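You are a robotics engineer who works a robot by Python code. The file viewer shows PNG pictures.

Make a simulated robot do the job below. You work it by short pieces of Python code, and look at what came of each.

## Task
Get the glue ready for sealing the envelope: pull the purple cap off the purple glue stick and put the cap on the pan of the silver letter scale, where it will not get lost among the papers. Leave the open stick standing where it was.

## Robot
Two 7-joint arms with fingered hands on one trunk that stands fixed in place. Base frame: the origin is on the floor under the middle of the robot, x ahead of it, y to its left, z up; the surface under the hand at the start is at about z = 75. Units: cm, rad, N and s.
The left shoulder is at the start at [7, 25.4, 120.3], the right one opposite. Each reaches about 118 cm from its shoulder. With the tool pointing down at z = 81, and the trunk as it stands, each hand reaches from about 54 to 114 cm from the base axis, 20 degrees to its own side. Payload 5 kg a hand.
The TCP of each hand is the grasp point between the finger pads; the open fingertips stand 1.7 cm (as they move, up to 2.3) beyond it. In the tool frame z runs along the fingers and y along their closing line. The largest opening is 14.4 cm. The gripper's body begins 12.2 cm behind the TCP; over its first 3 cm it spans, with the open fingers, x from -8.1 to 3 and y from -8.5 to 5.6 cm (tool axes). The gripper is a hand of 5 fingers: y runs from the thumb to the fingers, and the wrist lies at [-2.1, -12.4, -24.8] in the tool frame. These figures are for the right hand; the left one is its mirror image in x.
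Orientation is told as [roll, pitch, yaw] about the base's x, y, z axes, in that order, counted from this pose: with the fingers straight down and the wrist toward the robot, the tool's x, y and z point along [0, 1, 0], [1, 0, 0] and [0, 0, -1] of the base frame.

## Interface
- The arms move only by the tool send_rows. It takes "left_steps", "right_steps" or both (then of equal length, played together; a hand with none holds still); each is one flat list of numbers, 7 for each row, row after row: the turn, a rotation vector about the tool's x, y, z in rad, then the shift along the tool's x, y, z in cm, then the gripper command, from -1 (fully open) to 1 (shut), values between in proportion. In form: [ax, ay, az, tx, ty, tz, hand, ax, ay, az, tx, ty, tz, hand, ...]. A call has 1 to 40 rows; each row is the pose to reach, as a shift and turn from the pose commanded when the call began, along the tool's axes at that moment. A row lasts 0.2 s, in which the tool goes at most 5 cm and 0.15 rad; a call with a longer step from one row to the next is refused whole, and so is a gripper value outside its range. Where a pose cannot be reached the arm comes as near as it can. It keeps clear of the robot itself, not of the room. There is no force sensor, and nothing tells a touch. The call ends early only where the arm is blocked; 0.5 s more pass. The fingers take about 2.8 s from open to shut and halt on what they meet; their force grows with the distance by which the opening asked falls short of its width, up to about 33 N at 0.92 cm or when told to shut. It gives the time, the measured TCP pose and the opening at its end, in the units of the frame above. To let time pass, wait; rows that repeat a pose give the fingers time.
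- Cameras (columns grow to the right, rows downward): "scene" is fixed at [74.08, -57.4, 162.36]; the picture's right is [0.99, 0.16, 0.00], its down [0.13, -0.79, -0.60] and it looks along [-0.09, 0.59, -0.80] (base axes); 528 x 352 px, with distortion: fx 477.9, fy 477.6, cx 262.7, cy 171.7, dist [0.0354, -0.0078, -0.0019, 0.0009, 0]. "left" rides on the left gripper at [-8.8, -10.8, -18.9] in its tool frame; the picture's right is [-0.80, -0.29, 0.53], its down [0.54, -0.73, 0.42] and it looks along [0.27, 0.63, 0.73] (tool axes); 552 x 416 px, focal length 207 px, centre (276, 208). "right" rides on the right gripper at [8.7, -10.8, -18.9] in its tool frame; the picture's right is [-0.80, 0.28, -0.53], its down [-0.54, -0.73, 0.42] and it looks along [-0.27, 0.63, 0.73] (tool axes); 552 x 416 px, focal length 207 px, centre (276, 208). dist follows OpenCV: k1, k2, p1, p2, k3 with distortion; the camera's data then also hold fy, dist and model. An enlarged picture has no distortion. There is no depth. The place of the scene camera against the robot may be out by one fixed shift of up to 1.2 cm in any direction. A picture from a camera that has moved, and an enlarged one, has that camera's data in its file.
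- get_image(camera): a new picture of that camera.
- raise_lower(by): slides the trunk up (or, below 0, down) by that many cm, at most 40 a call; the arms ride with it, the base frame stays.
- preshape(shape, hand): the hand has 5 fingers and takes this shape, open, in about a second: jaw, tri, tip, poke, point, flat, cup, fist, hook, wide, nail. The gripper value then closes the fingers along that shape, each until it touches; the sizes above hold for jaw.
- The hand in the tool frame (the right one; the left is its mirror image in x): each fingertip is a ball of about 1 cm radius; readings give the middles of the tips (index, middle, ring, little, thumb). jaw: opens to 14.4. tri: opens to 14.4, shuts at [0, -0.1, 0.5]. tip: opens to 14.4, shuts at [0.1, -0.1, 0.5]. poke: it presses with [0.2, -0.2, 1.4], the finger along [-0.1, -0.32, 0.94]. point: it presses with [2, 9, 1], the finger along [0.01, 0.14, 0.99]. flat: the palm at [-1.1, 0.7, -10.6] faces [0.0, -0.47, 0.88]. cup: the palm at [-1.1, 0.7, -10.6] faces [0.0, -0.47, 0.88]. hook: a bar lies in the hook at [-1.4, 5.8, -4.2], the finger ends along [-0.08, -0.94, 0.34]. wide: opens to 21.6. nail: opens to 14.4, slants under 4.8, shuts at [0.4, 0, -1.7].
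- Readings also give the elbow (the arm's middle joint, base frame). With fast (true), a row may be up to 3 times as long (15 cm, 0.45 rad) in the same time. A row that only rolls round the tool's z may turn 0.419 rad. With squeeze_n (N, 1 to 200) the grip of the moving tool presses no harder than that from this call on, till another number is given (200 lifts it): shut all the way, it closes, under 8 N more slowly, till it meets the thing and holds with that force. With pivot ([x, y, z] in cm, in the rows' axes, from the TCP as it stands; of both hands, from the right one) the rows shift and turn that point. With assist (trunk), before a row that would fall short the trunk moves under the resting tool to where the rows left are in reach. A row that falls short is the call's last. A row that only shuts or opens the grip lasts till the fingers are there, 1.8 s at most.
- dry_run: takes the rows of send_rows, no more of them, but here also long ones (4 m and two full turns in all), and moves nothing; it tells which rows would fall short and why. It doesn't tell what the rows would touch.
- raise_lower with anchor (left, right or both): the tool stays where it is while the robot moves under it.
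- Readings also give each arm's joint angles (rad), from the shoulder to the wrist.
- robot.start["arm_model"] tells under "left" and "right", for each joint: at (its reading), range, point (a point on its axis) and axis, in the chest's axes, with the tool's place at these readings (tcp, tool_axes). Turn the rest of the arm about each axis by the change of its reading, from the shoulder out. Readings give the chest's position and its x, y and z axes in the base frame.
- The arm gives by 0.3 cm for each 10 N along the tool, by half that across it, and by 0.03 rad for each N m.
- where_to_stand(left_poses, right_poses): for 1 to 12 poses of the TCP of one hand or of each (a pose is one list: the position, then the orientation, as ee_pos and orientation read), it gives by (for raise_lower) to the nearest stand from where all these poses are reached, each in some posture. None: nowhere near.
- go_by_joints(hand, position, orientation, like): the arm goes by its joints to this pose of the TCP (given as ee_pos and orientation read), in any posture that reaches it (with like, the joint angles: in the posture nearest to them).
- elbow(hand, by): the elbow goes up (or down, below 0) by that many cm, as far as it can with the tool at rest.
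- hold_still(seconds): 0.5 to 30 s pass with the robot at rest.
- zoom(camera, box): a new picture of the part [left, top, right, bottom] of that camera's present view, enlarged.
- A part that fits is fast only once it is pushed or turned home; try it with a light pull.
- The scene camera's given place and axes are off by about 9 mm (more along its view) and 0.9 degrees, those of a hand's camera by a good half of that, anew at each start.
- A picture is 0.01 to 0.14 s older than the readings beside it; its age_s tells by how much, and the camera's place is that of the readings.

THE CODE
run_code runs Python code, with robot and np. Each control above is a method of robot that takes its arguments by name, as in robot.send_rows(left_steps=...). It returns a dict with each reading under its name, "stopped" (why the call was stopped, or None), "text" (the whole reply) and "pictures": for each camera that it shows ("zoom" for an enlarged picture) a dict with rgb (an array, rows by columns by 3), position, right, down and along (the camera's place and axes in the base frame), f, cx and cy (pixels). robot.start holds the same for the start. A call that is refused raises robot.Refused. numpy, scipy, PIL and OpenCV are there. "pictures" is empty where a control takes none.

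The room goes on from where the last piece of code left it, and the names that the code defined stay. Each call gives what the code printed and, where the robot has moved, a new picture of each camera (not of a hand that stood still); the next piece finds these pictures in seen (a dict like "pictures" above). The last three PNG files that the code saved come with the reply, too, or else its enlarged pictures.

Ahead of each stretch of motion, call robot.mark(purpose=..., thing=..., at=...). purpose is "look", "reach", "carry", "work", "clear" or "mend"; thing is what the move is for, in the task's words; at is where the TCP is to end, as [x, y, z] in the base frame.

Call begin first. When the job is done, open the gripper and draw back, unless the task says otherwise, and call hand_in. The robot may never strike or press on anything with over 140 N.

Request:
begin()

```text
The code runs in /workdir/runs/start0.
time_s: 0.0
left_ee_pos: [79.0, 26.53, 96.92]
left_orientation: [0.001, 0.002, 0.0]
left_finger_gap: 14.35
left_shape: jaw
left_fingertips: [[-0.93, 8.04, 0.41], [1.57, 8.15, 0.59], [3.87, 8.36, 0.1], [6.16, 8.03, -2.56], [0.01, -8.3, 0.35]]
left_joint angles: [0.792, 0.496, -0.368, 1.874, 0.527, -1.796, 0.473]
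left_elbow: [38.71, 46.62, 93.19]
right_ee_pos: [69.06, -32.62, 105.71]
right_orientation: [-0.001, 0.004, -0.001]
right_finger_gap: 14.36
right_shape: jaw
right_fingertips: [[0.94, 8.13, 0.36], [-1.53, 8.18, 0.59], [-3.89, 8.33, 0.0], [-6.06, 8.02, -2.57], [-0.01, -8.29, 0.28]]
right_joint angles: [0.944, 0.908, -0.504, 2.103, 0.956, -1.777, 0.735]
right_elbow: [33.15, -61.19, 104.8]
trunk travel left (down, up): [-30.0, 64.0]
chest position: [0.76, -0.1, 120.25]
chest axes: [[1.0, -0.0002, -0.0056], [0.0002, 1.0, 0.0006], [0.0056, -0.0006, 1.0]]
at 0 s; pictures: scene, right, left
```

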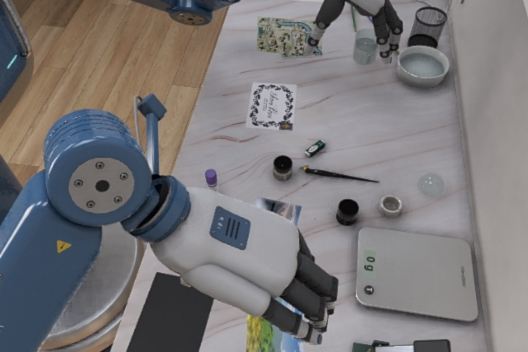

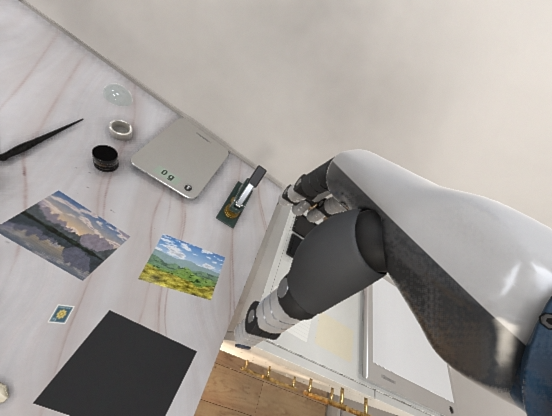

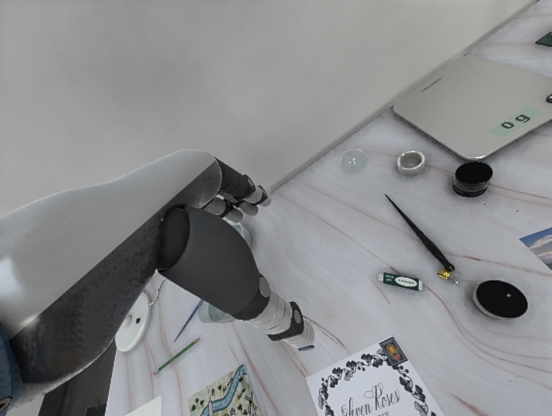

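```python
from PIL import Image
s=robot.start
print(s.keys())
for k,v in s['pictures'].items():
    print(k,{a:b for a,b in v.items() if a!='rgb'})
print(s['arm_model'])
z=robot.zoom(camera='scene',box=[170,140,260,220])
print({a:b for a,b in z['pictures']['zoom'].items() if a!='rgb'})
Image.fromarray(z['pictures']['zoom']['rgb']).save('z1.png')
Image.fromarray(s['pictures']['scene']['rgb']).resize((1584,1056),Image.LANCZOS).save('z2.png')
Image.fromarray(s['pictures']['right']['rgb']).resize((1104,832),Image.LANCZOS).save('z3.png')
```

```text
dict_keys(['stopped', 'text', 'time_s', 'left_ee_pos', 'left_orientation', 'left_finger_gap', 'left_shape', 'left_fingertips', 'left_joint angles', 'left_elbow', 'right_ee_pos', 'right_orientation', 'right_finger_gap', 'right_shape', 'right_fingertips', 'right_joint angles', 'right_elbow', 'trunk travel left (down, up)', 'chest position', 'chest axes', 'pictures', 'arm_model'])
scene {'position': array([ 74.08, -57.4 , 162.36]), 'right': array([0.9873, 0.1586, 0.    ]), 'down': array([ 0.1271, -0.7911, -0.5983]), 'along': array([-0.0949,  0.5908, -0.8013]), 'f': 477.9, 'cx': 262.7, 'cy': 171.7, 'fy': 477.6, 'dist': array([ 0.0354, -0.0078, -0.0019,  0.0009,  0.    ]), 'model': 'radial', 'age_s': 0.087}
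right {'position': array([ 58.15, -23.91, 124.55]), 'right': array([ 0.2853, -0.7968,  0.5326]), 'down': array([-0.7269, -0.542 , -0.4217]), 'along': array([ 0.6246, -0.2668, -0.7339]), 'f': 206.9, 'cx': 276.0, 'cy': 208.0, 'age_s': 0.085}
left {'position': array([ 68.28,  17.65, 115.74]), 'right': array([-0.2853, -0.7961, -0.5337]), 'down': array([-0.7247,  0.5435, -0.4236]), 'along': array([ 0.6273,  0.2659, -0.732 ]), 'f': 206.9, 'cx': 276.0, 'cy': 208.0, 'age_s': 0.091}
{'left': {'at': [0.7922, 0.49585, -0.36861, 1.87396, 0.52726, -1.79612, 0.47316], 'range': [[-1.15192, 2.96706], [-0.40143, 2.56563], [-2.56563, 2.56563], [0.03491, 2.51327], [-2.86234, 2.86234], [-2.00713, 2.00713], [-3.00197, 3.00197]], 'point': [[6.32, 17.24, 0.07], [6.32, 25.44, 0.07], [15.16, 32.12, -8.56], [38.51, 46.58, -26.76], [49.05, 41.7, -18.48], [65.23, 28.66, 2.28], [68.59, 28.65, -2.08]], 'axis': [[0.0, -1.0, 0.0006], [0.6983, 0.0004, 0.7158], [-0.6296, -0.4754, 0.6144], [0.0661, -0.8208, -0.5674], [-0.5509, 0.4441, -0.7066], [-0.3616, -0.8901, -0.2776], [-0.6101, 0.0008, 0.7923]], 'slides': [False, False, False, False, False, False, False], 'tcp': [77.92, 26.51, -22.41], 'tool_axes': [[0.0006, 1.0, -0.0005], [0.9999, -0.0006, 0.0104], [0.0104, -0.0005, -0.9999]]}, 'right': {'at': [0.94492, 0.90722, -0.5044, 2.10295, 0.95679, -1.7764, 0.73461], 'range': [[-1.15192, 2.96706], [-0.40143, 2.56563], [-2.56563, 2.56563], [0.03491, 2.51327], [-2.86234, 2.86234], [-2.00713, 2.00713], [-3.00197, 3.00197]], 'point': [[6.32, -17.1, 0.09], [6.32, -25.3, 0.09], [13.36, -36.37, -4.92], [32.66, -61.13, -14.91], [41.87, -53.91, -6.76], [55.13, -34.63, 10.99], [58.48, -34.63, 6.63]], 'axis': [[0.0, -1.0, 0.0006], [-0.5812, -0.0005, -0.8138], [0.5012, -0.788, -0.3575], [-0.2803, -0.5387, 0.7945], [0.4512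, 0.6566, 0.6044], [0.531, -0.7419, 0.4094], [0.61, -0.0007, -0.7924]], 'slides': [False, False, False, False, False, False, False], 'tcp': [67.81, -32.52, -13.7], 'tool_axes': [[0.0002, 1.0, -0.0007], [0.9999, -0.0002, 0.0103], [0.0103, -0.0007, -0.9999]]}}
{'position': array([ 74.08, -57.4 , 162.36]), 'right': array([0.9873, 0.1586, 0.    ]), 'down': array([ 0.1271, -0.7911, -0.5983]), 'along': array([-0.0949,  0.5908, -0.8013]), 'f': 2113.2, 'cx': 474.8, 'cy': 140.3, 'age_s': 0.087}
at 0 s; pictures: z1.png, z2.png, z3.png
```

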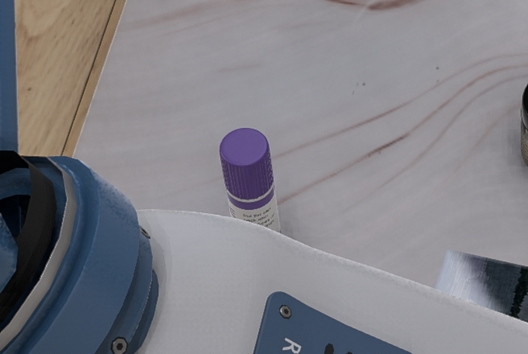

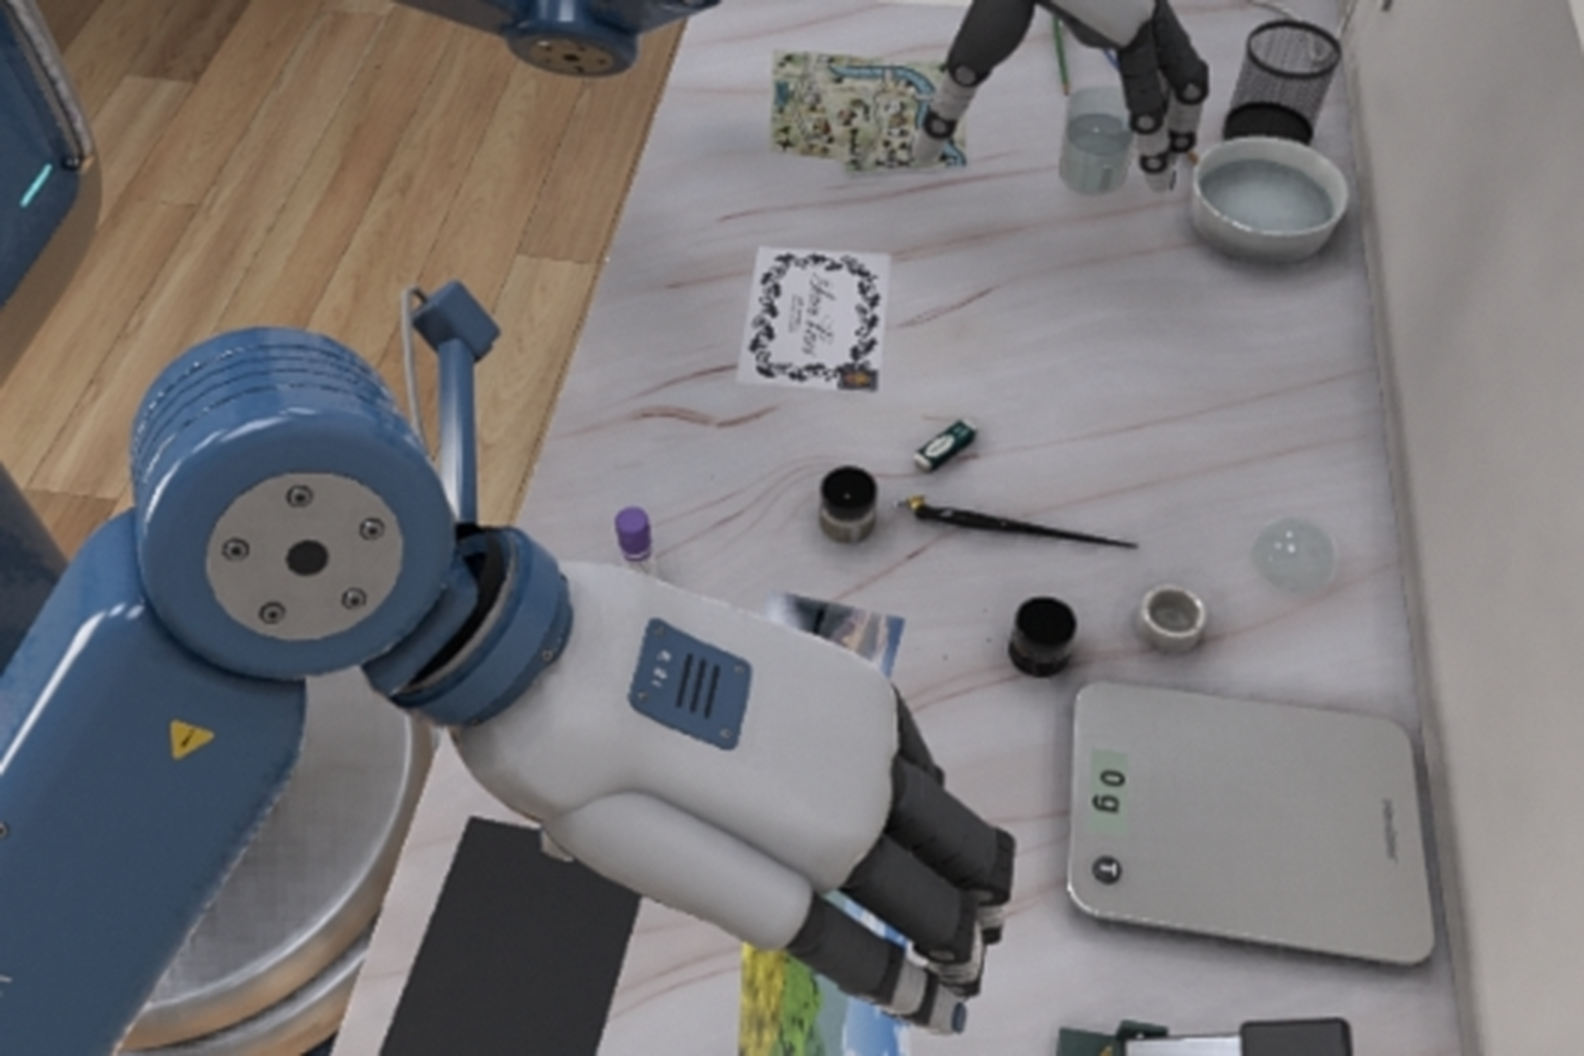

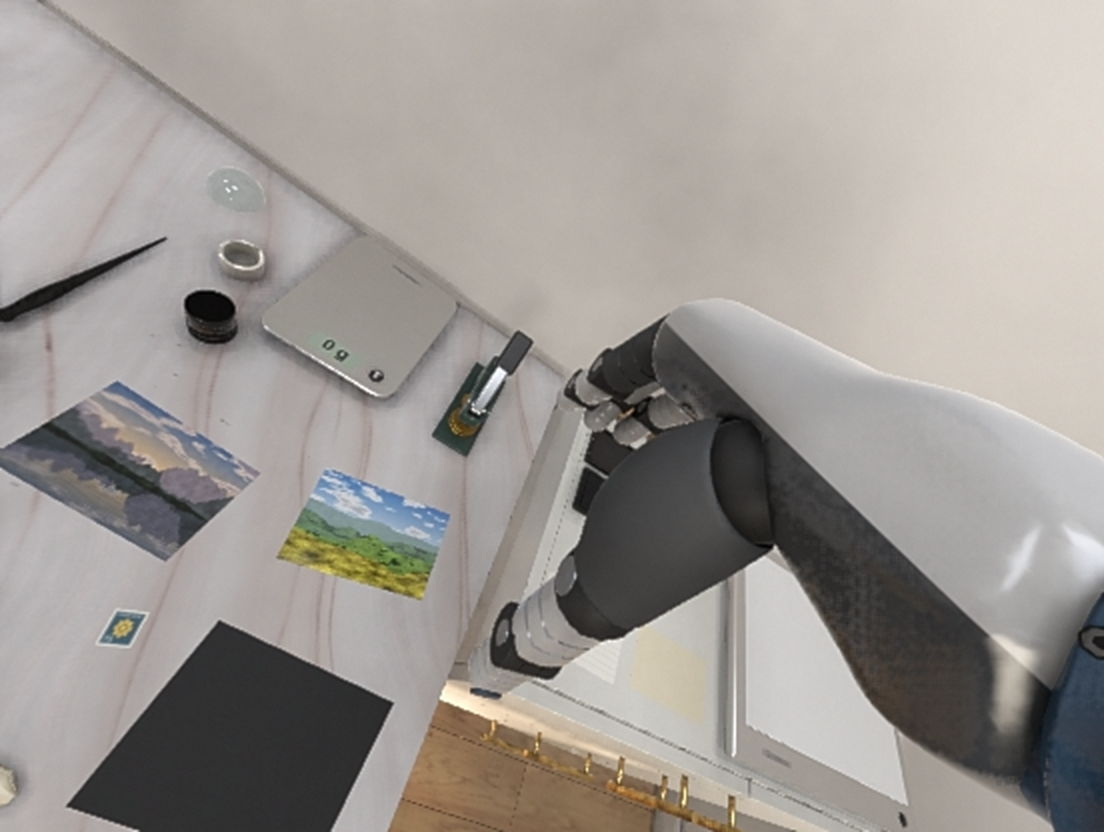

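```python
import cv2
from scipy.spatial.transform import Rotation as Rot
np.set_printoptions(precision=2,suppress=True)
def ray(c,u,v):
    if 'dist' in c and c.get('dist') is not None:
        K=np.array([[c['f'],0,c['cx']],[0,c.get('fy',c['f']),c['cy']],[0,0,1]])
        p=cv2.undistortPoints(np.array([[[u,v]]],float),K,np.array(c['dist']))[0,0]
    else:
        p=np.array([(u-c['cx'])/c['f'],(v-c['cy'])/c['f']])
    d=c['right']*p[0]+c['down']*p[1]+c['along']
    return np.array(c['position'],float),d/np.linalg.norm(d)
def atz(c,u,v,z):
    o,d=ray(c,u,v); return o+d*(z-o[2])/d[2]
def proj(c,P):
    q=np.array(P,float)-c['position']
    x,y,z=q@c['right'],q@c['down'],q@c['along']
    x/=z;y/=z
    if 'dist' in c and c.get('dist') is not None:
        k1,k2,p1,p2,k3=c['dist'];r2=x*x+y*y
        f=1+k1*r2+k2*r2*r2
        x,y=x*f+2*p1*x*y+p2*(r2+2*x*x),y*f+p1*(r2+2*y*y)+2*p2*x*y
    return np.array([c['cx']+c['f']*x,c['cy']+c.get('fy',c['f'])*y])
def tri(rays):
    A=np.zeros((3,3));b=np.zeros(3)
    for o,d in rays:
        M=np.eye(3)-np.outer(d,d);A+=M;b+=M@o
    p=np.linalg.solve(A,b)
    return p,[round(float(np.linalg.norm(np.cross(p-o,d))),2) for o,d in rays]
S0=s['pictures']['scene'];R0=s['pictures']['right'];L0=s['pictures']['left']
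Z0=z['pictures']['zoom']
for h in (80,82,84,86,88): print(h,atz(Z0,244.5,147,h), np.linalg.norm(atz(Z0,220,150,h)-atz(Z0,269,144,h)))
print('pen tip',tri([ray(S0,1138/3,546/3),ray(R0,83,119),ray(L0,385,194)]))
print('T button',tri([ray(S0,1106/3,870/3),ray(R0,188,188)]))
print('0g',tri([ray(S0,1109/3,791/3),ray(R0,167.5,175),ray(L0,515,123)]))
print('black corner',tri([ray(S0,472/3,817/3),ray(R0,33.5,402.5)]))
print('photo corner',tri([ray(S0,905/3,617/3),ray(R0,59.5,190.5),ray(L0,519,238)]))
for p in [(1080,682),(1410,722),(1435,960),(1068,912)]: print(atz(S0,p[0]/3,p[1]/3,77))
for p in [(690,0),(520,520),(335,1050)]: print('edge',atz(S0,p[0]/3,p[1]/3,75))
print('ink',atz(S0,283,175,75),atz(S0,347,216,75))
z=robot.zoom(camera='right',box=[0,356,80,416]);Image.fromarray(z['pictures']['zoom']['rgb']).save('z1.png')
z=robot.zoom(camera='scene',box=[340,210,500,330]);Image.fromarray(z['pictures']['zoom']['rgb']).save('z2.png')
```

```text
80 [53.36  1.15 80.  ] 2.3816722223672535
82 [53.86 -0.27 82.  ] 2.3238365685943703
84 [54.36 -1.69 84.  ] 2.266000914821494
86 [54.87 -3.11 86.  ] 2.208165261048607
88 [55.37 -4.54 88.  ] 2.150329607275722
pen tip (array([90.31,  9.62, 74.12]), [0.54, 0.48, 0.19])
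T button (array([ 88.49, -17.58,  75.39]), [0.41, 0.41])
0g (array([ 88.44, -12.11,  75.78]), [0.46, 0.44, 0.1])
black corner (array([ 46.13, -19.15,  71.31]), [0.09, 0.09])
photo corner (array([73.66,  0.34, 74.02]), [0.39, 0.37, 0.12])
[85.89 -5.36 77.  ]
[107.6   -4.94  77.  ]
[107.45 -21.21  77.  ]
[ 85.76 -21.81  77.  ]
edge [43.22 70.84 75.  ]
edge [43.75  3.32 75.  ]
edge [ 43.52 -36.32  75.  ]
ink [68.43  6.82 75.  ] [83.34 -1.79 75.  ]
at 0 s; pictures: z1.png, z2.png
```

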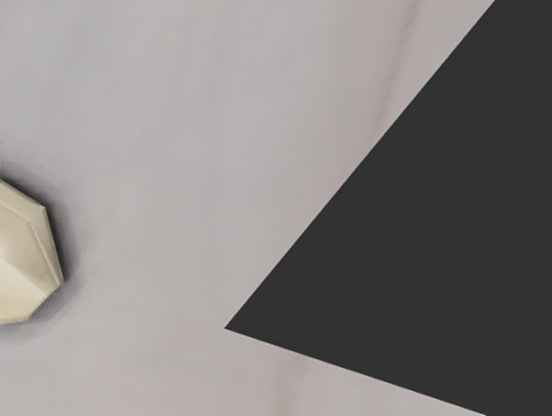

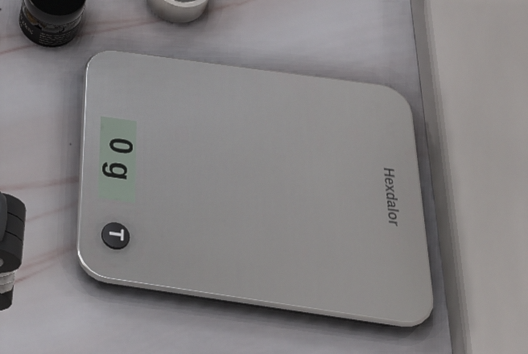

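```python
from scipy.optimize import least_squares
RB=np.array([[0,1,0],[1,0,0],[0,0,-1.]]).T
def Rof(o): return Rot.from_euler('xyz',o).as_matrix()@RB
def oof(R): return Rot.from_matrix(R@RB.T).as_euler('xyz')
AM=s['arm_model']
def fk(h,q,chest=None,CA=None):
    m=AM[h]
    R=np.eye(3);t=np.zeros(3);pts=[]
    for i in range(7):
        a=np.array(m['axis'][i]);a=a/np.linalg.norm(a);p=np.array(m['point'][i])
        pts.append(R@p+t)
        Ri=Rot.from_rotvec(a*(q[i]-m['at'][i])).as_matrix()
        t=t+R@(p-Ri@p);R=R@Ri
    P=R@np.array(m['tcp'])+t;T=R@np.array(m['tool_axes']).T
    C=np.array(s['chest position'] if chest is None else chest);A=np.array(s['chest axes']).T
    return C+A@P,A@T,[C+A@p for p in pts]
def ik(h,P,R,q0,dz=0,w=0.02):
    rg=np.array(AM[h]['range']);ch=np.array(s['chest position'])+[0,0,dz]
    mid=rg.mean(1);half=(rg[:,1]-rg[:,0])/2
    def f(q):
        p,T,_=fk(h,q,ch)
        return np.r_[(p-P),20*Rot.from_matrix(T@R.T).as_rotvec(),w*(q-q0),0.1*((q-mid)/half)**4]
    r=least_squares(f,np.clip(q0,rg[:,0]+.01,rg[:,1]-.01),bounds=(rg[:,0],rg[:,1]))
    return r.x,np.linalg.norm(r.fun[:6]),fk(h,r.x,ch)[2]
print(fk('left',s['left_joint angles'])[:2])
print('beige',atz(R0,0,393,75))
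d=np.radians
for dz in (0,15):
  for phi in (45,55):
    for yaw in (-30,-15,0,15):
        q,e,pts=ik('left',np.array([54,-1.5,78.3]),Rof([-d(phi),0,d(yaw)]),np.array(s['left_joint angles']),dz)
        print('L',dz,phi,yaw,q,round(e,2),pts[3],pts[5])
  for phi in (0,15,30):
    for yaw in (0,20,40):
        q,e,pts=ik('right',np.array([54,-1.5,83]),Rof([d(phi),0,d(yaw)]),np.array(s['right_joint angles']),dz)
        print('R',dz,phi,yaw,q,round(e,2),pts[3],pts[5])
```

```text
(array([78.57, 26.44, 97.43]), array([[ 0.  ,  1.  ,  0.01],
       [ 1.  , -0.  ,  0.  ],
       [ 0.  ,  0.01, -1.  ]]))
beige [ 47.11 -15.44  75.  ]
L 0 45 -30 [ 0.27  0.53 -0.54  2.05  1.13 -1.1   0.46] 0.0 [20.85 47.47 81.26] [52.76 21.22 94.35]
L 0 45 -15 [ 0.13  0.49 -0.49  2.18  0.81 -1.06  0.74] 0.0 [15.75 46.09 79.1 ] [46.92 20.13 94.35]
L 0 45 0 [ 0.02  0.43 -0.49  2.29  0.45 -1.08  1.01] 0.0 [11.16 43.16 77.07] [41.57 17.56 94.35]
L 0 45 15 [-0.05  0.34 -0.55  2.35  0.08 -1.15  1.27] 0.0 [ 7.64 39.34 75.5 ] [37.06 13.69 94.35]
L 0 55 -30 [ 0.19  0.47 -0.44  1.98  1.3  -1.1   0.36] 0.0 [18.39 45.24 79.32] [54.01 23.38 90.79]
L 0 55 -15 [ 0.05  0.44 -0.39  2.12  1.   -0.99  0.61] 0.0 [12.33 44.03 77.57] [47.57 22.54 90.79]
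L 0 55 0 [-0.08  0.39 -0.39  2.24  0.62 -0.92  0.9 ] 0.0 [ 6.96 41.78 76.34] [41.57 20.06 90.79]
L 0 55 15 [-0.17  0.32 -0.45  2.32  0.18 -0.92  1.22] 0.0 [ 2.69 38.62 75.5 ] [36.41 16.11 90.79]
R 0 0 0 [ 1.45  0.52 -1.79  2.32  0.68 -1.62  1.85] 0.0 [ 48.9  -45.84 114.3 ] [ 41.58  -3.62 107.82]
R 0 0 20 [ 1.18  0.65 -1.52  2.33  0.6  -1.48  1.31] 0.0 [ 43.56 -51.02 105.64] [ 43.05  -7.75 107.82]
R 0 0 40 [ 0.99  0.71 -1.28  2.3   0.72 -1.31  0.8 ] 0.0 [ 39.18 -53.3  100.44] [ 45.85 -11.12 107.82]
R 0 15 0 [ 1.02  0.7  -1.4   2.38  0.49 -1.51  1.66] 0.0 [ 39.84 -52.94 101.03] [ 41.58  -9.98 106.42]
R 0 15 20 [ 0.84  0.75 -1.16  2.33  0.65 -1.3   1.15] 0.0 [ 35.28 -54.83  97.03] [ 45.23 -13.72 106.42]
R 0 15 40 [ 0.79  0.75 -1.04  2.23  0.94 -1.18  0.66] 0.0 [ 34.23 -55.02  96.04] [ 49.93 -15.98 106.42]
R 0 30 0 [ 0.54  0.73 -0.94  2.39  0.43 -1.31  1.44] 0.0 [ 27.67 -54.43  89.7 ] [ 41.58 -15.75 103.43]
R 0 30 20 [ 0.54  0.76 -0.84  2.28  0.8  -1.12  0.99] 0.0 [ 27.58 -55.69  90.88] [ 47.2  -19.14 103.43]
R 0 30 40 [ 0.62  0.74 -0.84  2.13  1.19 -1.09  0.51] 0.0 [ 30.18 -55.06  92.2 ] [ 53.64 -20.41 103.43]
L 15 45 -30 [ 0.11  0.41 -0.5   1.8   1.13 -1.    0.12] 0.0 [15.09 42.56 92.37] [52.76 21.22 94.35]
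L 15 45 -15 [-0.    0.42 -0.49  1.92  0.85 -0.84  0.43] 0.0 [10.06 42.79 91.83] [46.92 20.13 94.35]
L 15 45 0 [-0.11  0.38 -0.49  2.01  0.46 -0.77  0.81] 0.0 [ 5.29 41.05 91.1 ] [41.57 17.56 94.35]
L 15 45 15 [-0.2   0.31 -0.52  2.07  0.03 -0.78  1.19] 0.0 [ 1.34 37.92 90.45] [37.06 13.69 94.35]
L 15 55 -30 [ 0.09  0.36 -0.41  1.7   1.33 -1.04 -0.  ] 0.0 [14.14 40.37 91.4 ] [54.01 23.38 90.79]
L 15 55 -15 [-0.05  0.37 -0.4   1.84  1.12 -0.81  0.24] 0.0 [ 8.31 40.91 91.04] [47.57 22.54 90.79]
L 15 55 0 [-0.15  0.38 -0.45  1.95  0.73 -0.61  0.65] 0.0 [ 3.84 41.38 91.31] [41.57 20.06 90.79]
L 15 55 15 [-0.26  0.28 -0.44  2.01  0.22 -0.56  1.07] 0.0 [-1.63 36.87 90.64] [36.41 16.1  90.79]
R 15 0 0 [ 0.77  0.54 -1.44  2.15  0.19 -1.62  1.46] 0.0 [ 36.59 -46.62 105.6 ] [ 41.58  -3.63 107.82]
R 15 0 20 [ 0.62  0.6  -1.24  2.16  0.24 -1.39  1.01] 0.0 [ 31.44 -49.22 103.02] [ 43.05  -7.75 107.82]
R 15 0 40 [ 0.58  0.65 -1.14  2.14  0.45 -1.18  0.59] 0.0 [ 29.83 -51.13 103.31] [ 45.85 -11.12 107.82]
R 15 15 0 [ 0.39  0.59 -1.03  2.19  0.13 -1.36  1.28] 0.0 [ 24.15 -48.83  98.38] [ 41.58  -9.98 106.42]
R 15 15 20 [ 0.43  0.65 -0.99  2.15  0.41 -1.15  0.91] 0.0 [ 24.89 -51.54 100.62] [ 45.23 -13.72 106.42]
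R 15 15 40 [ 0.49  0.68 -0.97  2.06  0.76 -1.03  0.46] 0.0 [ 26.79 -52.39 102.34] [ 49.93 -15.98 106.42]
R 15 30 0 [ 0.14  0.59 -0.76  2.18  0.24 -1.06  1.17] 0.0 [ 15.27 -49.32  95.75] [ 41.58 -15.75 103.43]
R 15 30 20 [ 0.27  0.66 -0.78  2.08  0.67 -0.93  0.75] 0.0 [ 19.56 -52.21  98.85] [ 47.2  -19.14 103.43]
R 15 30 40 [ 0.39  0.66 -0.82  1.94  1.09 -0.97  0.26] 0.0 [ 24.06 -51.94 100.51] [ 53.64 -20.41 103.43]
at 0 s; pictures: none, as the robot has not moved
```

```python
robot.mark(purpose='reach',thing='purple glue stick',at=[54,-1.5,78.5])
r=robot.preshape(shape='tri',hand='left')
print(r['text'])
z=robot.zoom(camera='scene',box=[280,0,440,100]);Image.fromarray(z['pictures']['zoom']['rgb']).save('z1.png')
```

```text
time_s: 0.9
left_ee_pos: [78.98, 26.57, 96.94]
left_orientation: [0.003, 0.004, 0.0]
left_finger_gap: 14.2
left_shape: tri
left_fingertips: [[-1.21, 8.11, 0.46], [1.26, 8.21, 0.63], [3.65, -1.06, -7.5], [5.21, -1.37, -8.0], [0.01, -8.3, 0.35]]
left_joint angles: [0.792, 0.496, -0.37, 1.874, 0.527, -1.798, 0.473]
left_elbow: [38.71, 46.62, 93.19]
right_ee_pos: [69.07, -32.59, 105.69]
right_orientation: [0.001, 0.004, -0.001]
right_finger_gap: 14.36
right_shape: jaw
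right_fingertips: [[0.94, 8.13, 0.36], [-1.53, 8.18, 0.59], [-3.89, 8.33, 0.0], [-6.06, 8.02, -2.57], [-0.01, -8.29, 0.28]]
right_joint angles: [0.944, 0.906, -0.504, 2.101, 0.956, -1.777, 0.735]
right_elbow: [33.36, -61.2, 104.87]
trunk travel left (down, up): [-30.0, 64.0]
chest position: [0.75, -0.1, 120.25]
chest axes: [[1.0, 0.0, -0.0056], [0.0, 1.0, 0.0006], [0.0056, -0.0006, 1.0]]
at 1 s; pictures: scene, z1.png
```

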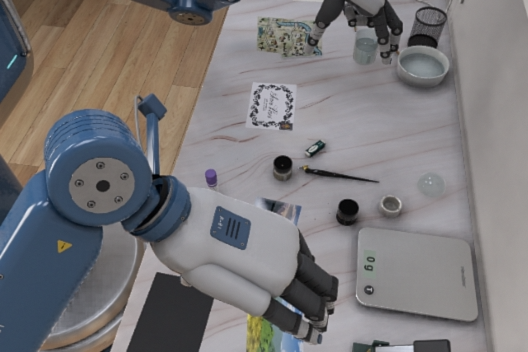

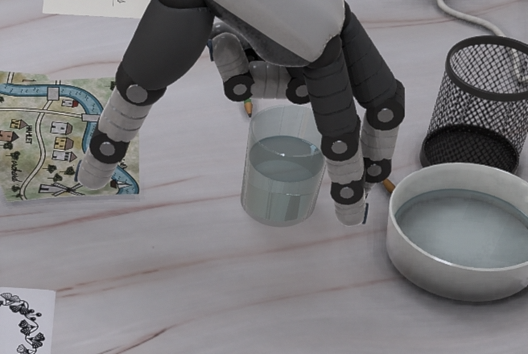

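```python
from scipy.spatial.transform import Slerp
cmd={'left':[np.array([79.0,26.55,96.93]),Rof([0.002,0.003,0]),-1.0],
     'right':[np.array([69.06,-32.6,105.7]),Rof([0,0.004,-0.001]),-1.0]}
def g_of(gap): return float(np.clip(1-2*gap/14.4,-1,1))
def ease(t): return t*t*(3-2*t)
def path(h,P,R=None,g=None,n=10,via=None):
    P0,R0_,g0=cmd[h]
    P=np.array(P,float);R=R0_ if R is None else R;g=g0 if g is None else g
    sl=Slerp([0,1],Rot.from_matrix([R0_,R]));out=[]
    for i in range(1,n+1):
        t=ease(i/n)
        if via is None: p=P0+(P-P0)*t
        else:
            c=[P0]+[np.array(v,float) for v in via]+[P]
            while len(c)>1: c=[a+(b-a)*t for a,b in zip(c[:-1],c[1:])]
            p=c[0]
        out.append((p,sl(t).as_matrix(),g0+(g-g0)*i/n))
    return out
def rows(h,poses):
    P0,R0_,_=cmd[h];o=[]
    for p,R,g in poses:
        o+=list(Rot.from_matrix(R0_.T@R).as_rotvec())+list(R0_.T@(p-P0))+[g]
    return [float(x) for x in o]
def go(left=None,right=None,dry=False,**kw):
    a={}
    if left: a['left_steps']=rows('left',left)
    if right: a['right_steps']=rows('right',right)
    if dry:
        r=robot.dry_run(**a);print(r['text']);return r
    r=robot.send_rows(**a,**kw)
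    for h,p in (('left',left),('right',right)):
        if p:
            cmd[h]=list(p[-1])
            print(h,'cmd',p[-1][0],oof(p[-1][1]),'| meas',r[h+'_ee_pos'],r[h+'_orientation'],'gap',r[h+'_finger_gap'])
            print('  tips',r[h+'_fingertips'],'\n  q',r[h+'_joint angles'],'elbow',r[h+'_elbow'])
    print('t',r['time_s'],'stopped',r['stopped'],'chest',r['chest position'])
    if r['stopped']: print(r['text'])
    return r
RL=Rof([-d(47),0,d(-8)])
PL=np.array([54.2,-1.5,78.6])
pre=PL-8*RL[:,2]
print(pre)
pl=path('left',pre,RL,g_of(7.0),n=14,via=[[60,14,94]])
r=go(left=pl,dry=True)
```

```text
[55.01  4.29 84.06]
every row is in reach
left fingertips at the last pose, as now bent (base frame): [[62.8, 1.9, 84.7], [63.1, 3.4, 82.8], [55.1, 12.2, 86.6], [54.9, 13.7, 85.7], [46.7, 5.1, 83.9]]
at 1 s; pictures: scene
```

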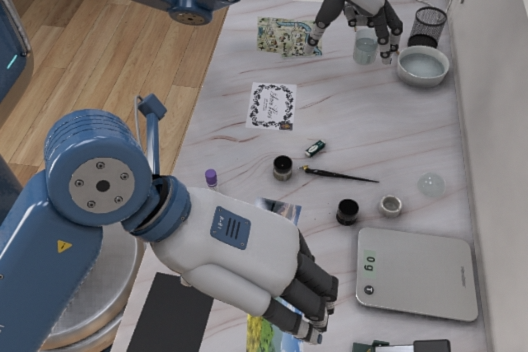

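```python
robot.mark(purpose='reach',thing='purple glue stick',at=[float(x) for x in pre])
r=go(left=pl)
```

```text
left cmd [55.01  4.29 84.06] [-0.82  0.   -0.14] | meas [55.07, 4.38, 84.06] [-0.819, -0.001, -0.133] gap 6.89
  tips [[-1.23, 4.55, 0.59], [1.18, 4.51, 0.61], [3.57, -0.98, -7.88], [5.21, -1.18, -8.72], [-0.06, -4.64, 0.42]] 
  q [0.014, 0.241, -0.131, 2.306, 0.796, -1.37, 0.62] elbow [11.04, 36.26, 74.88]
t 4.8 stopped None chest [0.52, -0.19, 120.26]
at 5 s; pictures: scene, left
```

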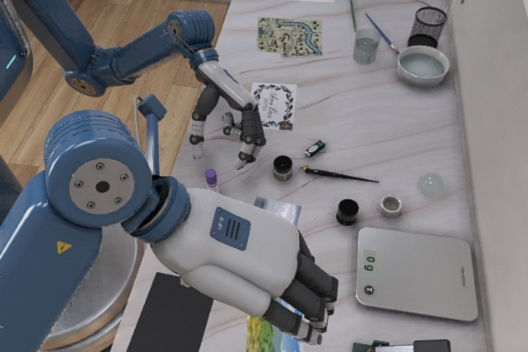

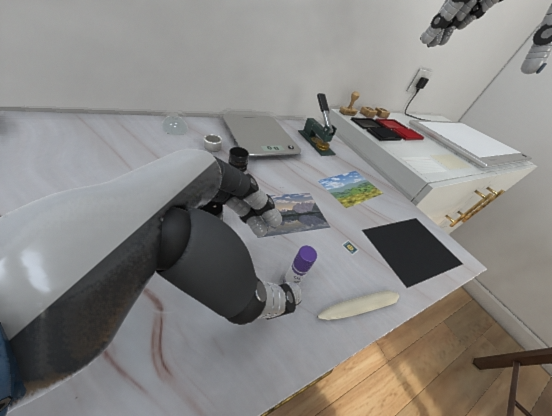

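```python
L1=seen['left'];S1=seen['scene']
print({a:b for a,b in L1.items() if a!='rgb'})
ZL=robot.zoom(camera='left',box=[245,235,351,315])['pictures']['zoom']
ZS=robot.zoom(camera='scene',box=[165,115,285,195])['pictures']['zoom']
for n,Z in (('z1.png',ZL),('z2.png',ZS)):
    print({a:b for a,b in Z.items() if a!='rgb'},Z['rgb'].shape)
    Image.fromarray(Z['rgb']).resize((Z['rgb'].shape[1]*2,Z['rgb'].shape[0]*2),Image.LANCZOS).save(n)
```

```text
{'position': array([ 45.42,  13.43, 103.35]), 'right': array([-0.41, -0.89,  0.22]), 'down': array([-0.71,  0.16, -0.69]), 'along': array([ 0.57, -0.44, -0.69]), 'f': 206.9, 'cx': 276.0, 'cy': 208.0, 'age_s': 0.083}
{'position': array([ 45.42,  13.43, 103.35]), 'right': array([-0.41, -0.89,  0.22]), 'down': array([-0.71,  0.16, -0.69]), 'along': array([ 0.57, -0.44, -0.69]), 'f': 1076.0, 'cx': 161.6, 'cy': -140.4, 'age_s': 0.083} (416, 552, 3)
{'position': array([ 74.08, -57.4 , 162.36]), 'right': array([0.99, 0.16, 0.  ]), 'down': array([ 0.13, -0.79, -0.6 ]), 'along': array([-0.09,  0.59, -0.8 ]), 'f': 2104.8, 'cx': 429.8, 'cy': 250.3, 'age_s': 0.08} (354, 528, 3)
at 5 s; pictures: z1.png, z2.png
```

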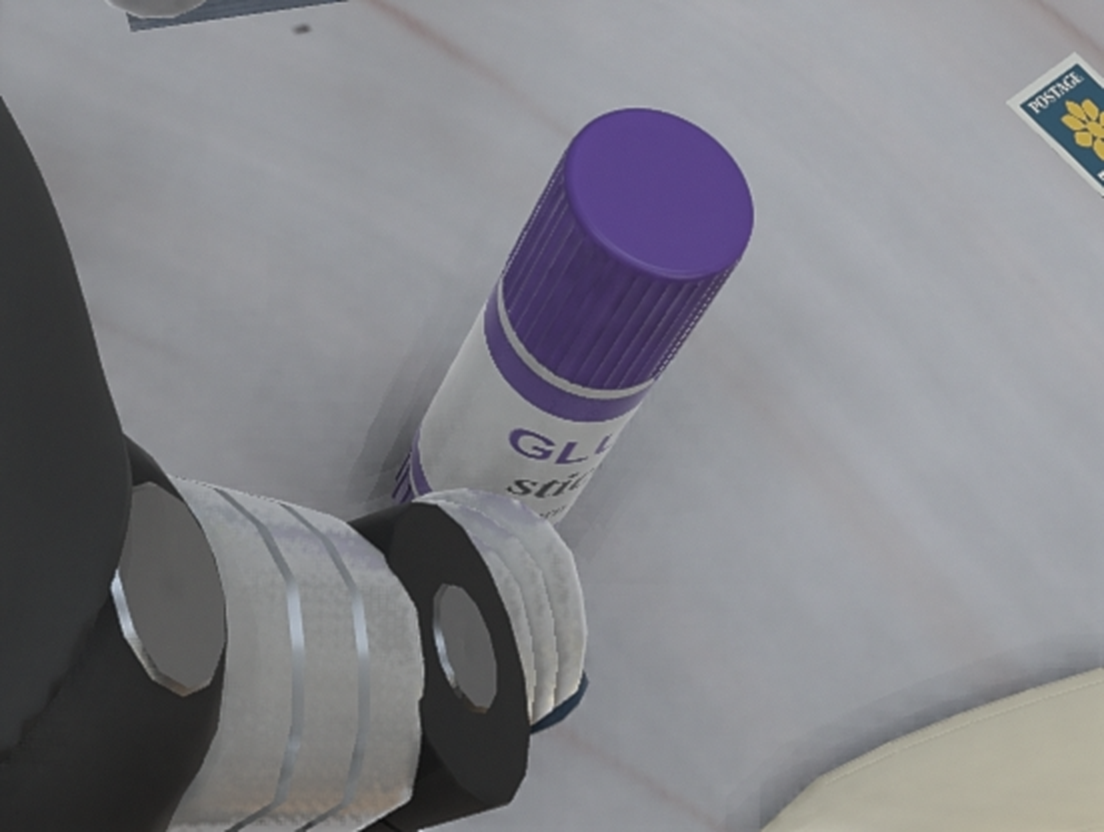

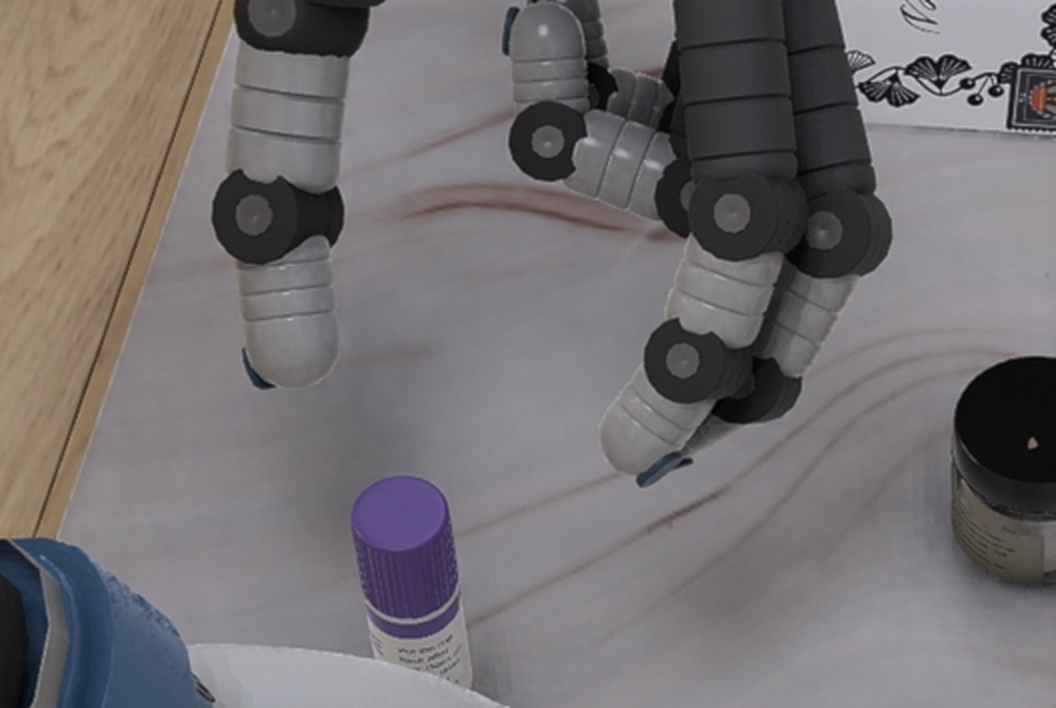

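```python
def tips(r,h):
    R=Rof(r[h+'_orientation']);return np.array(r[h+'_ee_pos'])+np.array(r[h+'_fingertips'])@R.T
r1=r
T=tips(r,'left');print(T)
for i,uv in ((0,(642,432)),(4,(291,342))):
    o,dd=ray(ZS,uv[0]/2,uv[1]/2)
    print(i,proj(ZS,T[i])*2,uv,'offset',T[i]-(o+dd*((T[i]-o)@dd)))
print('thumb in left',proj(ZL,T[4])*2,'idx',proj(L1,T[0]),proj(L1,T[1]))
print(tri([ray(ZS,401/2,513/2),ray(ZL,660/2,192/2)]))
# stamp, photo corners
print('stamp',tri([ray(L1,350,247),ray(R0,61.5,314)]))
print('black',tri([ray(L1,362,230),ray(R0,109.5,310)]),tri([ray(L1,414,217),ray(R0,196,351.5)]),tri([ray(L1,463,263.5),ray(R0,160,416+0)]),tri([ray(L1,408,287.5),ray(R0,33.5,402.5)]))
print('photo',tri([ray(L1,330.5,227),ray(R0,82.5,280)]),tri([ray(L1,309.5,193),ray(R0,130,237)]))
```

```text
[[59.41  2.52 84.56]
 [59.59  4.14 82.79]
 [55.18 12.63 86.83]
 [55.21 14.38 86.21]
 [50.43  4.65 83.81]]
0 [648.12 385.22] (642, 432) offset [0.   0.89 0.67]
4 [301.05 289.81] (291, 342) offset [0.08 1.03 0.77]
thumb in left [477.01 616.13] idx [274.73 217.65] [259.9  227.93]
(array([54.22, -0.51, 82.56]), [0.26, 0.26])
stamp (array([ 56.72, -14.53,  74.54]), [0.02, 0.02])
black (array([ 59.42, -20.03,  74.6 ]), [0.07, 0.07]) (array([ 58.72, -37.43,  74.57]), [0.16, 0.16]) (array([ 47.46, -36.76,  74.36]), [1.51, 1.51]) (array([ 46.89, -19.45,  74.73]), [0.1, 0.1])
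photo (array([ 61.9 , -13.44,  74.62]), [0.05, 0.05]) (array([ 71.89, -14.52,  74.5 ]), [0.03, 0.03])
at 5 s; pictures: none, as the robot has not moved
```

```python
from PIL import ImageDraw
ZSc=dict(ZS);ZSc['position']=ZS['position']+np.array([0.04,0.96,0.72])
top,e=tri([ray(ZSc,401/2,513/2),ray(ZL,660/2,192/2)]);print(top,e)
def circ(c,z,rad,n=60): return [np.array([c[0]+rad*np.cos(a),c[1]+rad*np.sin(a),z]) for a in np.linspace(0,2*np.pi,n)]
def overlay(Z,curves,name,k=2):
    im=Image.fromarray(Z['rgb']).resize((Z['rgb'].shape[1]*k,Z['rgb'].shape[0]*k),Image.LANCZOS);D=ImageDraw.Draw(im)
    for cv,col in curves:
        D.line([tuple(proj(Z,p)*k) for p in cv],fill=col,width=1)
    im.save(name)
rad=1.12
cv=[(circ(top,top[2],rad),'red'),(circ(top,top[2]-2.6,rad),'yellow'),(circ(top,74.6,rad),'lime'),(circ(top,75.8,rad),'cyan')]
overlay(ZL,cv,'z1.png');overlay(ZSc,cv,'z2.png')
```

```text
[54.08  0.19 83.46] [0.01, 0.01]
at 5 s; pictures: z1.png, z2.png
```

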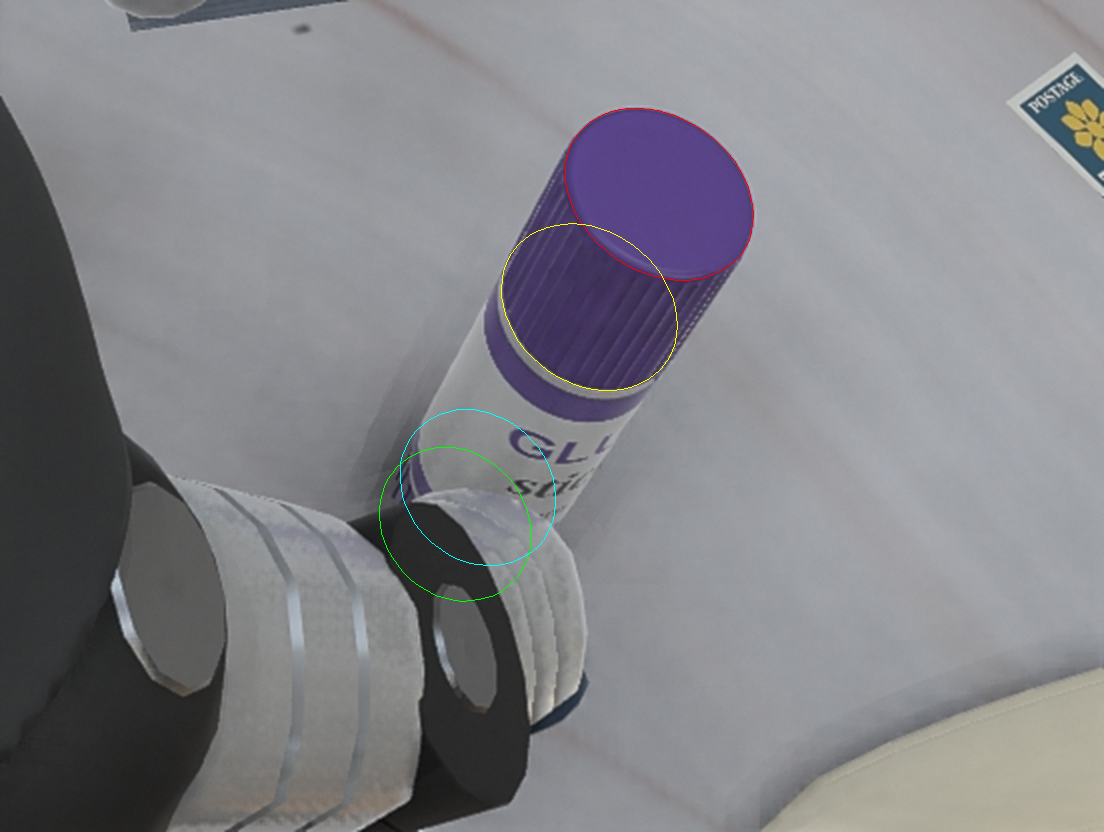

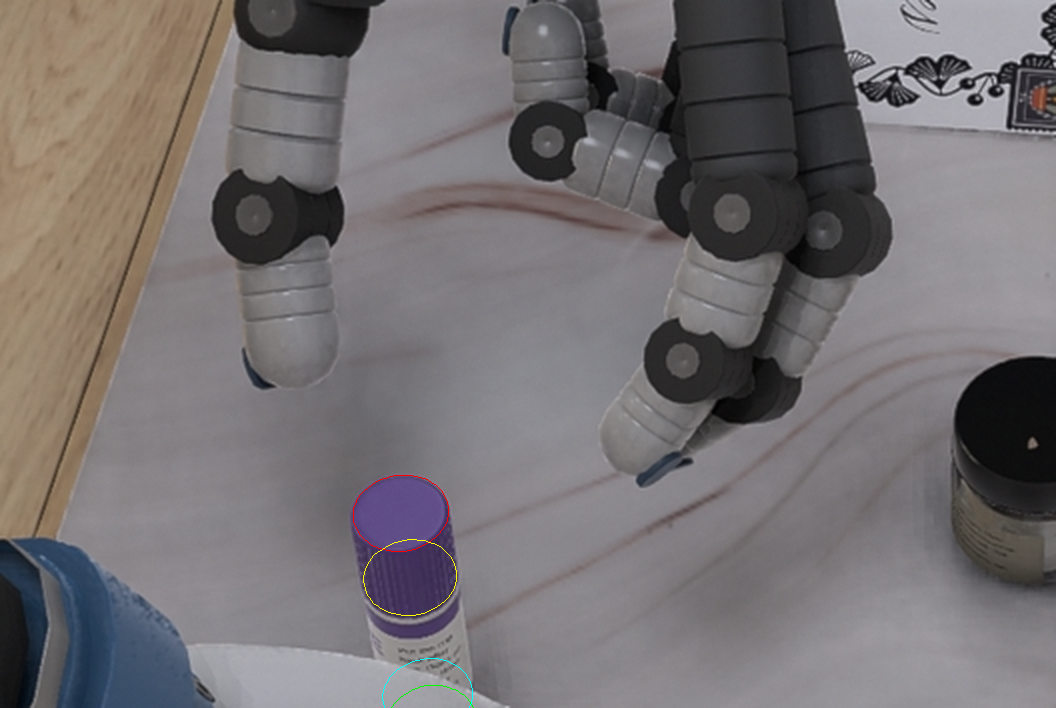

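```python
C=np.array([54.08,0.19])
RL=Rof([-d(50),0,d(-8)])
PL=np.r_[C,77.75]-0.53*RL[:,2]
RR=Rof([d(10),0,d(15)])
PR=np.r_[C,82.4]-0.53*RR[:,2]
preR=PR-7*RR[:,2]
print(PL,PR,preR)
robot.mark(purpose='reach',thing='purple cap',at=[float(x) for x in preR])
r=robot.preshape(shape='tri',hand='right');print(r['right_fingertips'],r['right_ee_pos'],r['right_orientation'])
pl=path('left',PL,RL,g_of(5.0),n=10);pl+= [pl[-1]]*4
pr=path('right',preR,RR,g_of(5.5),n=14,via=[[56,-6,101]])
go(left=pl,right=pr+[],dry=True)
go(left=pl+[pl[-1]]*3,right=pr+[(preR+(PR-preR)*t,RR,g_of(5.5)) for t in (1/3,2/3,1)],dry=True);
```

```text
[54.14  0.59 78.09] [54.1   0.1  82.92] [54.42 -1.07 89.82]
[[1.22, 8.09, 0.48], [-1.33, 8.19, 0.57], [-3.64, -1.1, -7.05], [-5.11, -1.3, -7.96], [-0.01, -8.29, 0.28]] [69.05, -32.65, 105.69] [-0.001, 0.004, -0.003]
every row is in reach
left fingertips at the last pose, as now bent (base frame): [[58.4, -1.4, 78.7], [58.6, 0.2, 76.8], [54.2, 8.8, 80.5], [54.4, 10.5, 79.7], [49.5, 0.8, 77.9]]
right fingertips at the last pose, as now bent (base frame): [[61.8, 2.3, 89.6], [62.5, -0.1, 89.0], [54.4, -6.0, 96.2], [54.7, -7.6, 96.8], [46.3, -3.2, 89.5]]
every row is in reach
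left fingertips at the last pose, as now bent (base frame): [[58.4, -1.4, 78.7], [58.6, 0.2, 76.8], [54.2, 8.8, 80.5], [54.4, 10.5, 79.7], [49.5, 0.8, 77.9]]
right fingertips at the last pose, as now bent (base frame): [[61.5, 3.4, 82.7], [62.2, 1.1, 82.1], [54.1, -4.8, 89.3], [54.4, -6.4, 89.9], [46.0, -2.0, 82.6]]
at 6 s; pictures: scene
```

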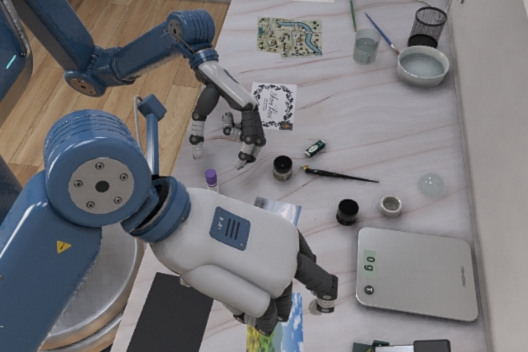

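```python
robot.mark(purpose='reach',thing='purple glue stick and its cap',at=[float(x) for x in PL])
r=go(left=pl,right=pr)
r2=r
print(tips(r,'left'));print(tips(r,'right'))
def zoomat(cam,P,w,h=None):
    c=robot.get_image(camera=cam)['pictures'][cam]
    u,v=proj(c,P);h=h or w*0.75
    H,W=c['rgb'].shape[:2]
    u=np.clip(u,w/2,W-w/2);v=np.clip(v,h/2,H-h/2)
    return robot.zoom(camera=cam,box=[int(u-w/2),int(v-h/2),int(u+w/2),int(v+h/2)])['pictures']['zoom']
def stickcv(c=C,t=83.46): return [(circ(c,t,rad),'red'),(circ(c,t-2.6,rad),'yellow'),(circ(c,74.65,rad),'lime')]
def ballcv(Z,T,rr=1.0,col='cyan'):
    o=[]
    for p in T:
        v=p-Z['position'];v/=np.linalg.norm(v);a=np.cross(v,[0,0,1.]);a/=np.linalg.norm(a);b=np.cross(v,a)
        o.append(([p+rr*(a*np.cos(t)+b*np.sin(t)) for t in np.linspace(0,2*np.pi,40)],col))
    return o
TT=np.r_[tips(r,'left')[[0,1,4]],tips(r,'right')[[0,1,4]]]
ZR2=zoomat('right',np.r_[C,82],120);ZL2=zoomat('left',np.r_[C,81],140)
overlay(ZR2,stickcv()+ballcv(ZR2,TT),'z1.png');overlay(ZL2,stickcv()+ballcv(ZL2,TT),'z2.png')
```

```text
left cmd [54.14  0.59 78.09] [-0.87  0.   -0.14] | meas [53.97, 0.6, 78.08] [-0.874, -0.006, -0.143] gap 5.09
  tips [[-1.2, 3.52, 0.5], [1.2, 3.49, 0.48], [3.57, -0.98, -7.88], [5.17, -1.1, -8.82], [-0.01, -3.64, 0.42]] 
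  q [-0.079, 0.216, -0.201, 2.222, 0.775, -1.194, 0.543] elbow [7.1, 34.5, 74.22]
right cmd [54.42 -1.07 89.82] [0.17 0.   0.26] | meas [54.45, -1.05, 89.8] [0.176, -0.003, 0.258] gap 5.56
  tips [[1.23, 3.7, 0.53], [-1.2, 3.66, 0.43], [-3.53, -0.99, -7.86], [-5.17, -1.25, -8.65], [0.01, -3.89, 0.4]] 
  q [0.887, 0.611, -1.031, 2.384, 0.663, -1.639, 1.19] elbow [39.46, -50.07, 96.07]
t 9.7 stopped None chest [0.43, 0.0, 120.08]
[[57.29 -1.04 78.7 ]
 [57.49  0.5  76.87]
 [54.17  8.99 80.39]
 [54.31 10.74 79.77]
 [50.32  0.79 77.8 ]]
[[57.7   1.15 89.5 ]
 [58.27 -1.19 89.18]
 [54.71 -6.   96.92]
 [54.9  -7.76 97.41]
 [50.67 -1.96 89.4 ]]
at 10 s; pictures: scene, right, left, z1.png, z2.png
```

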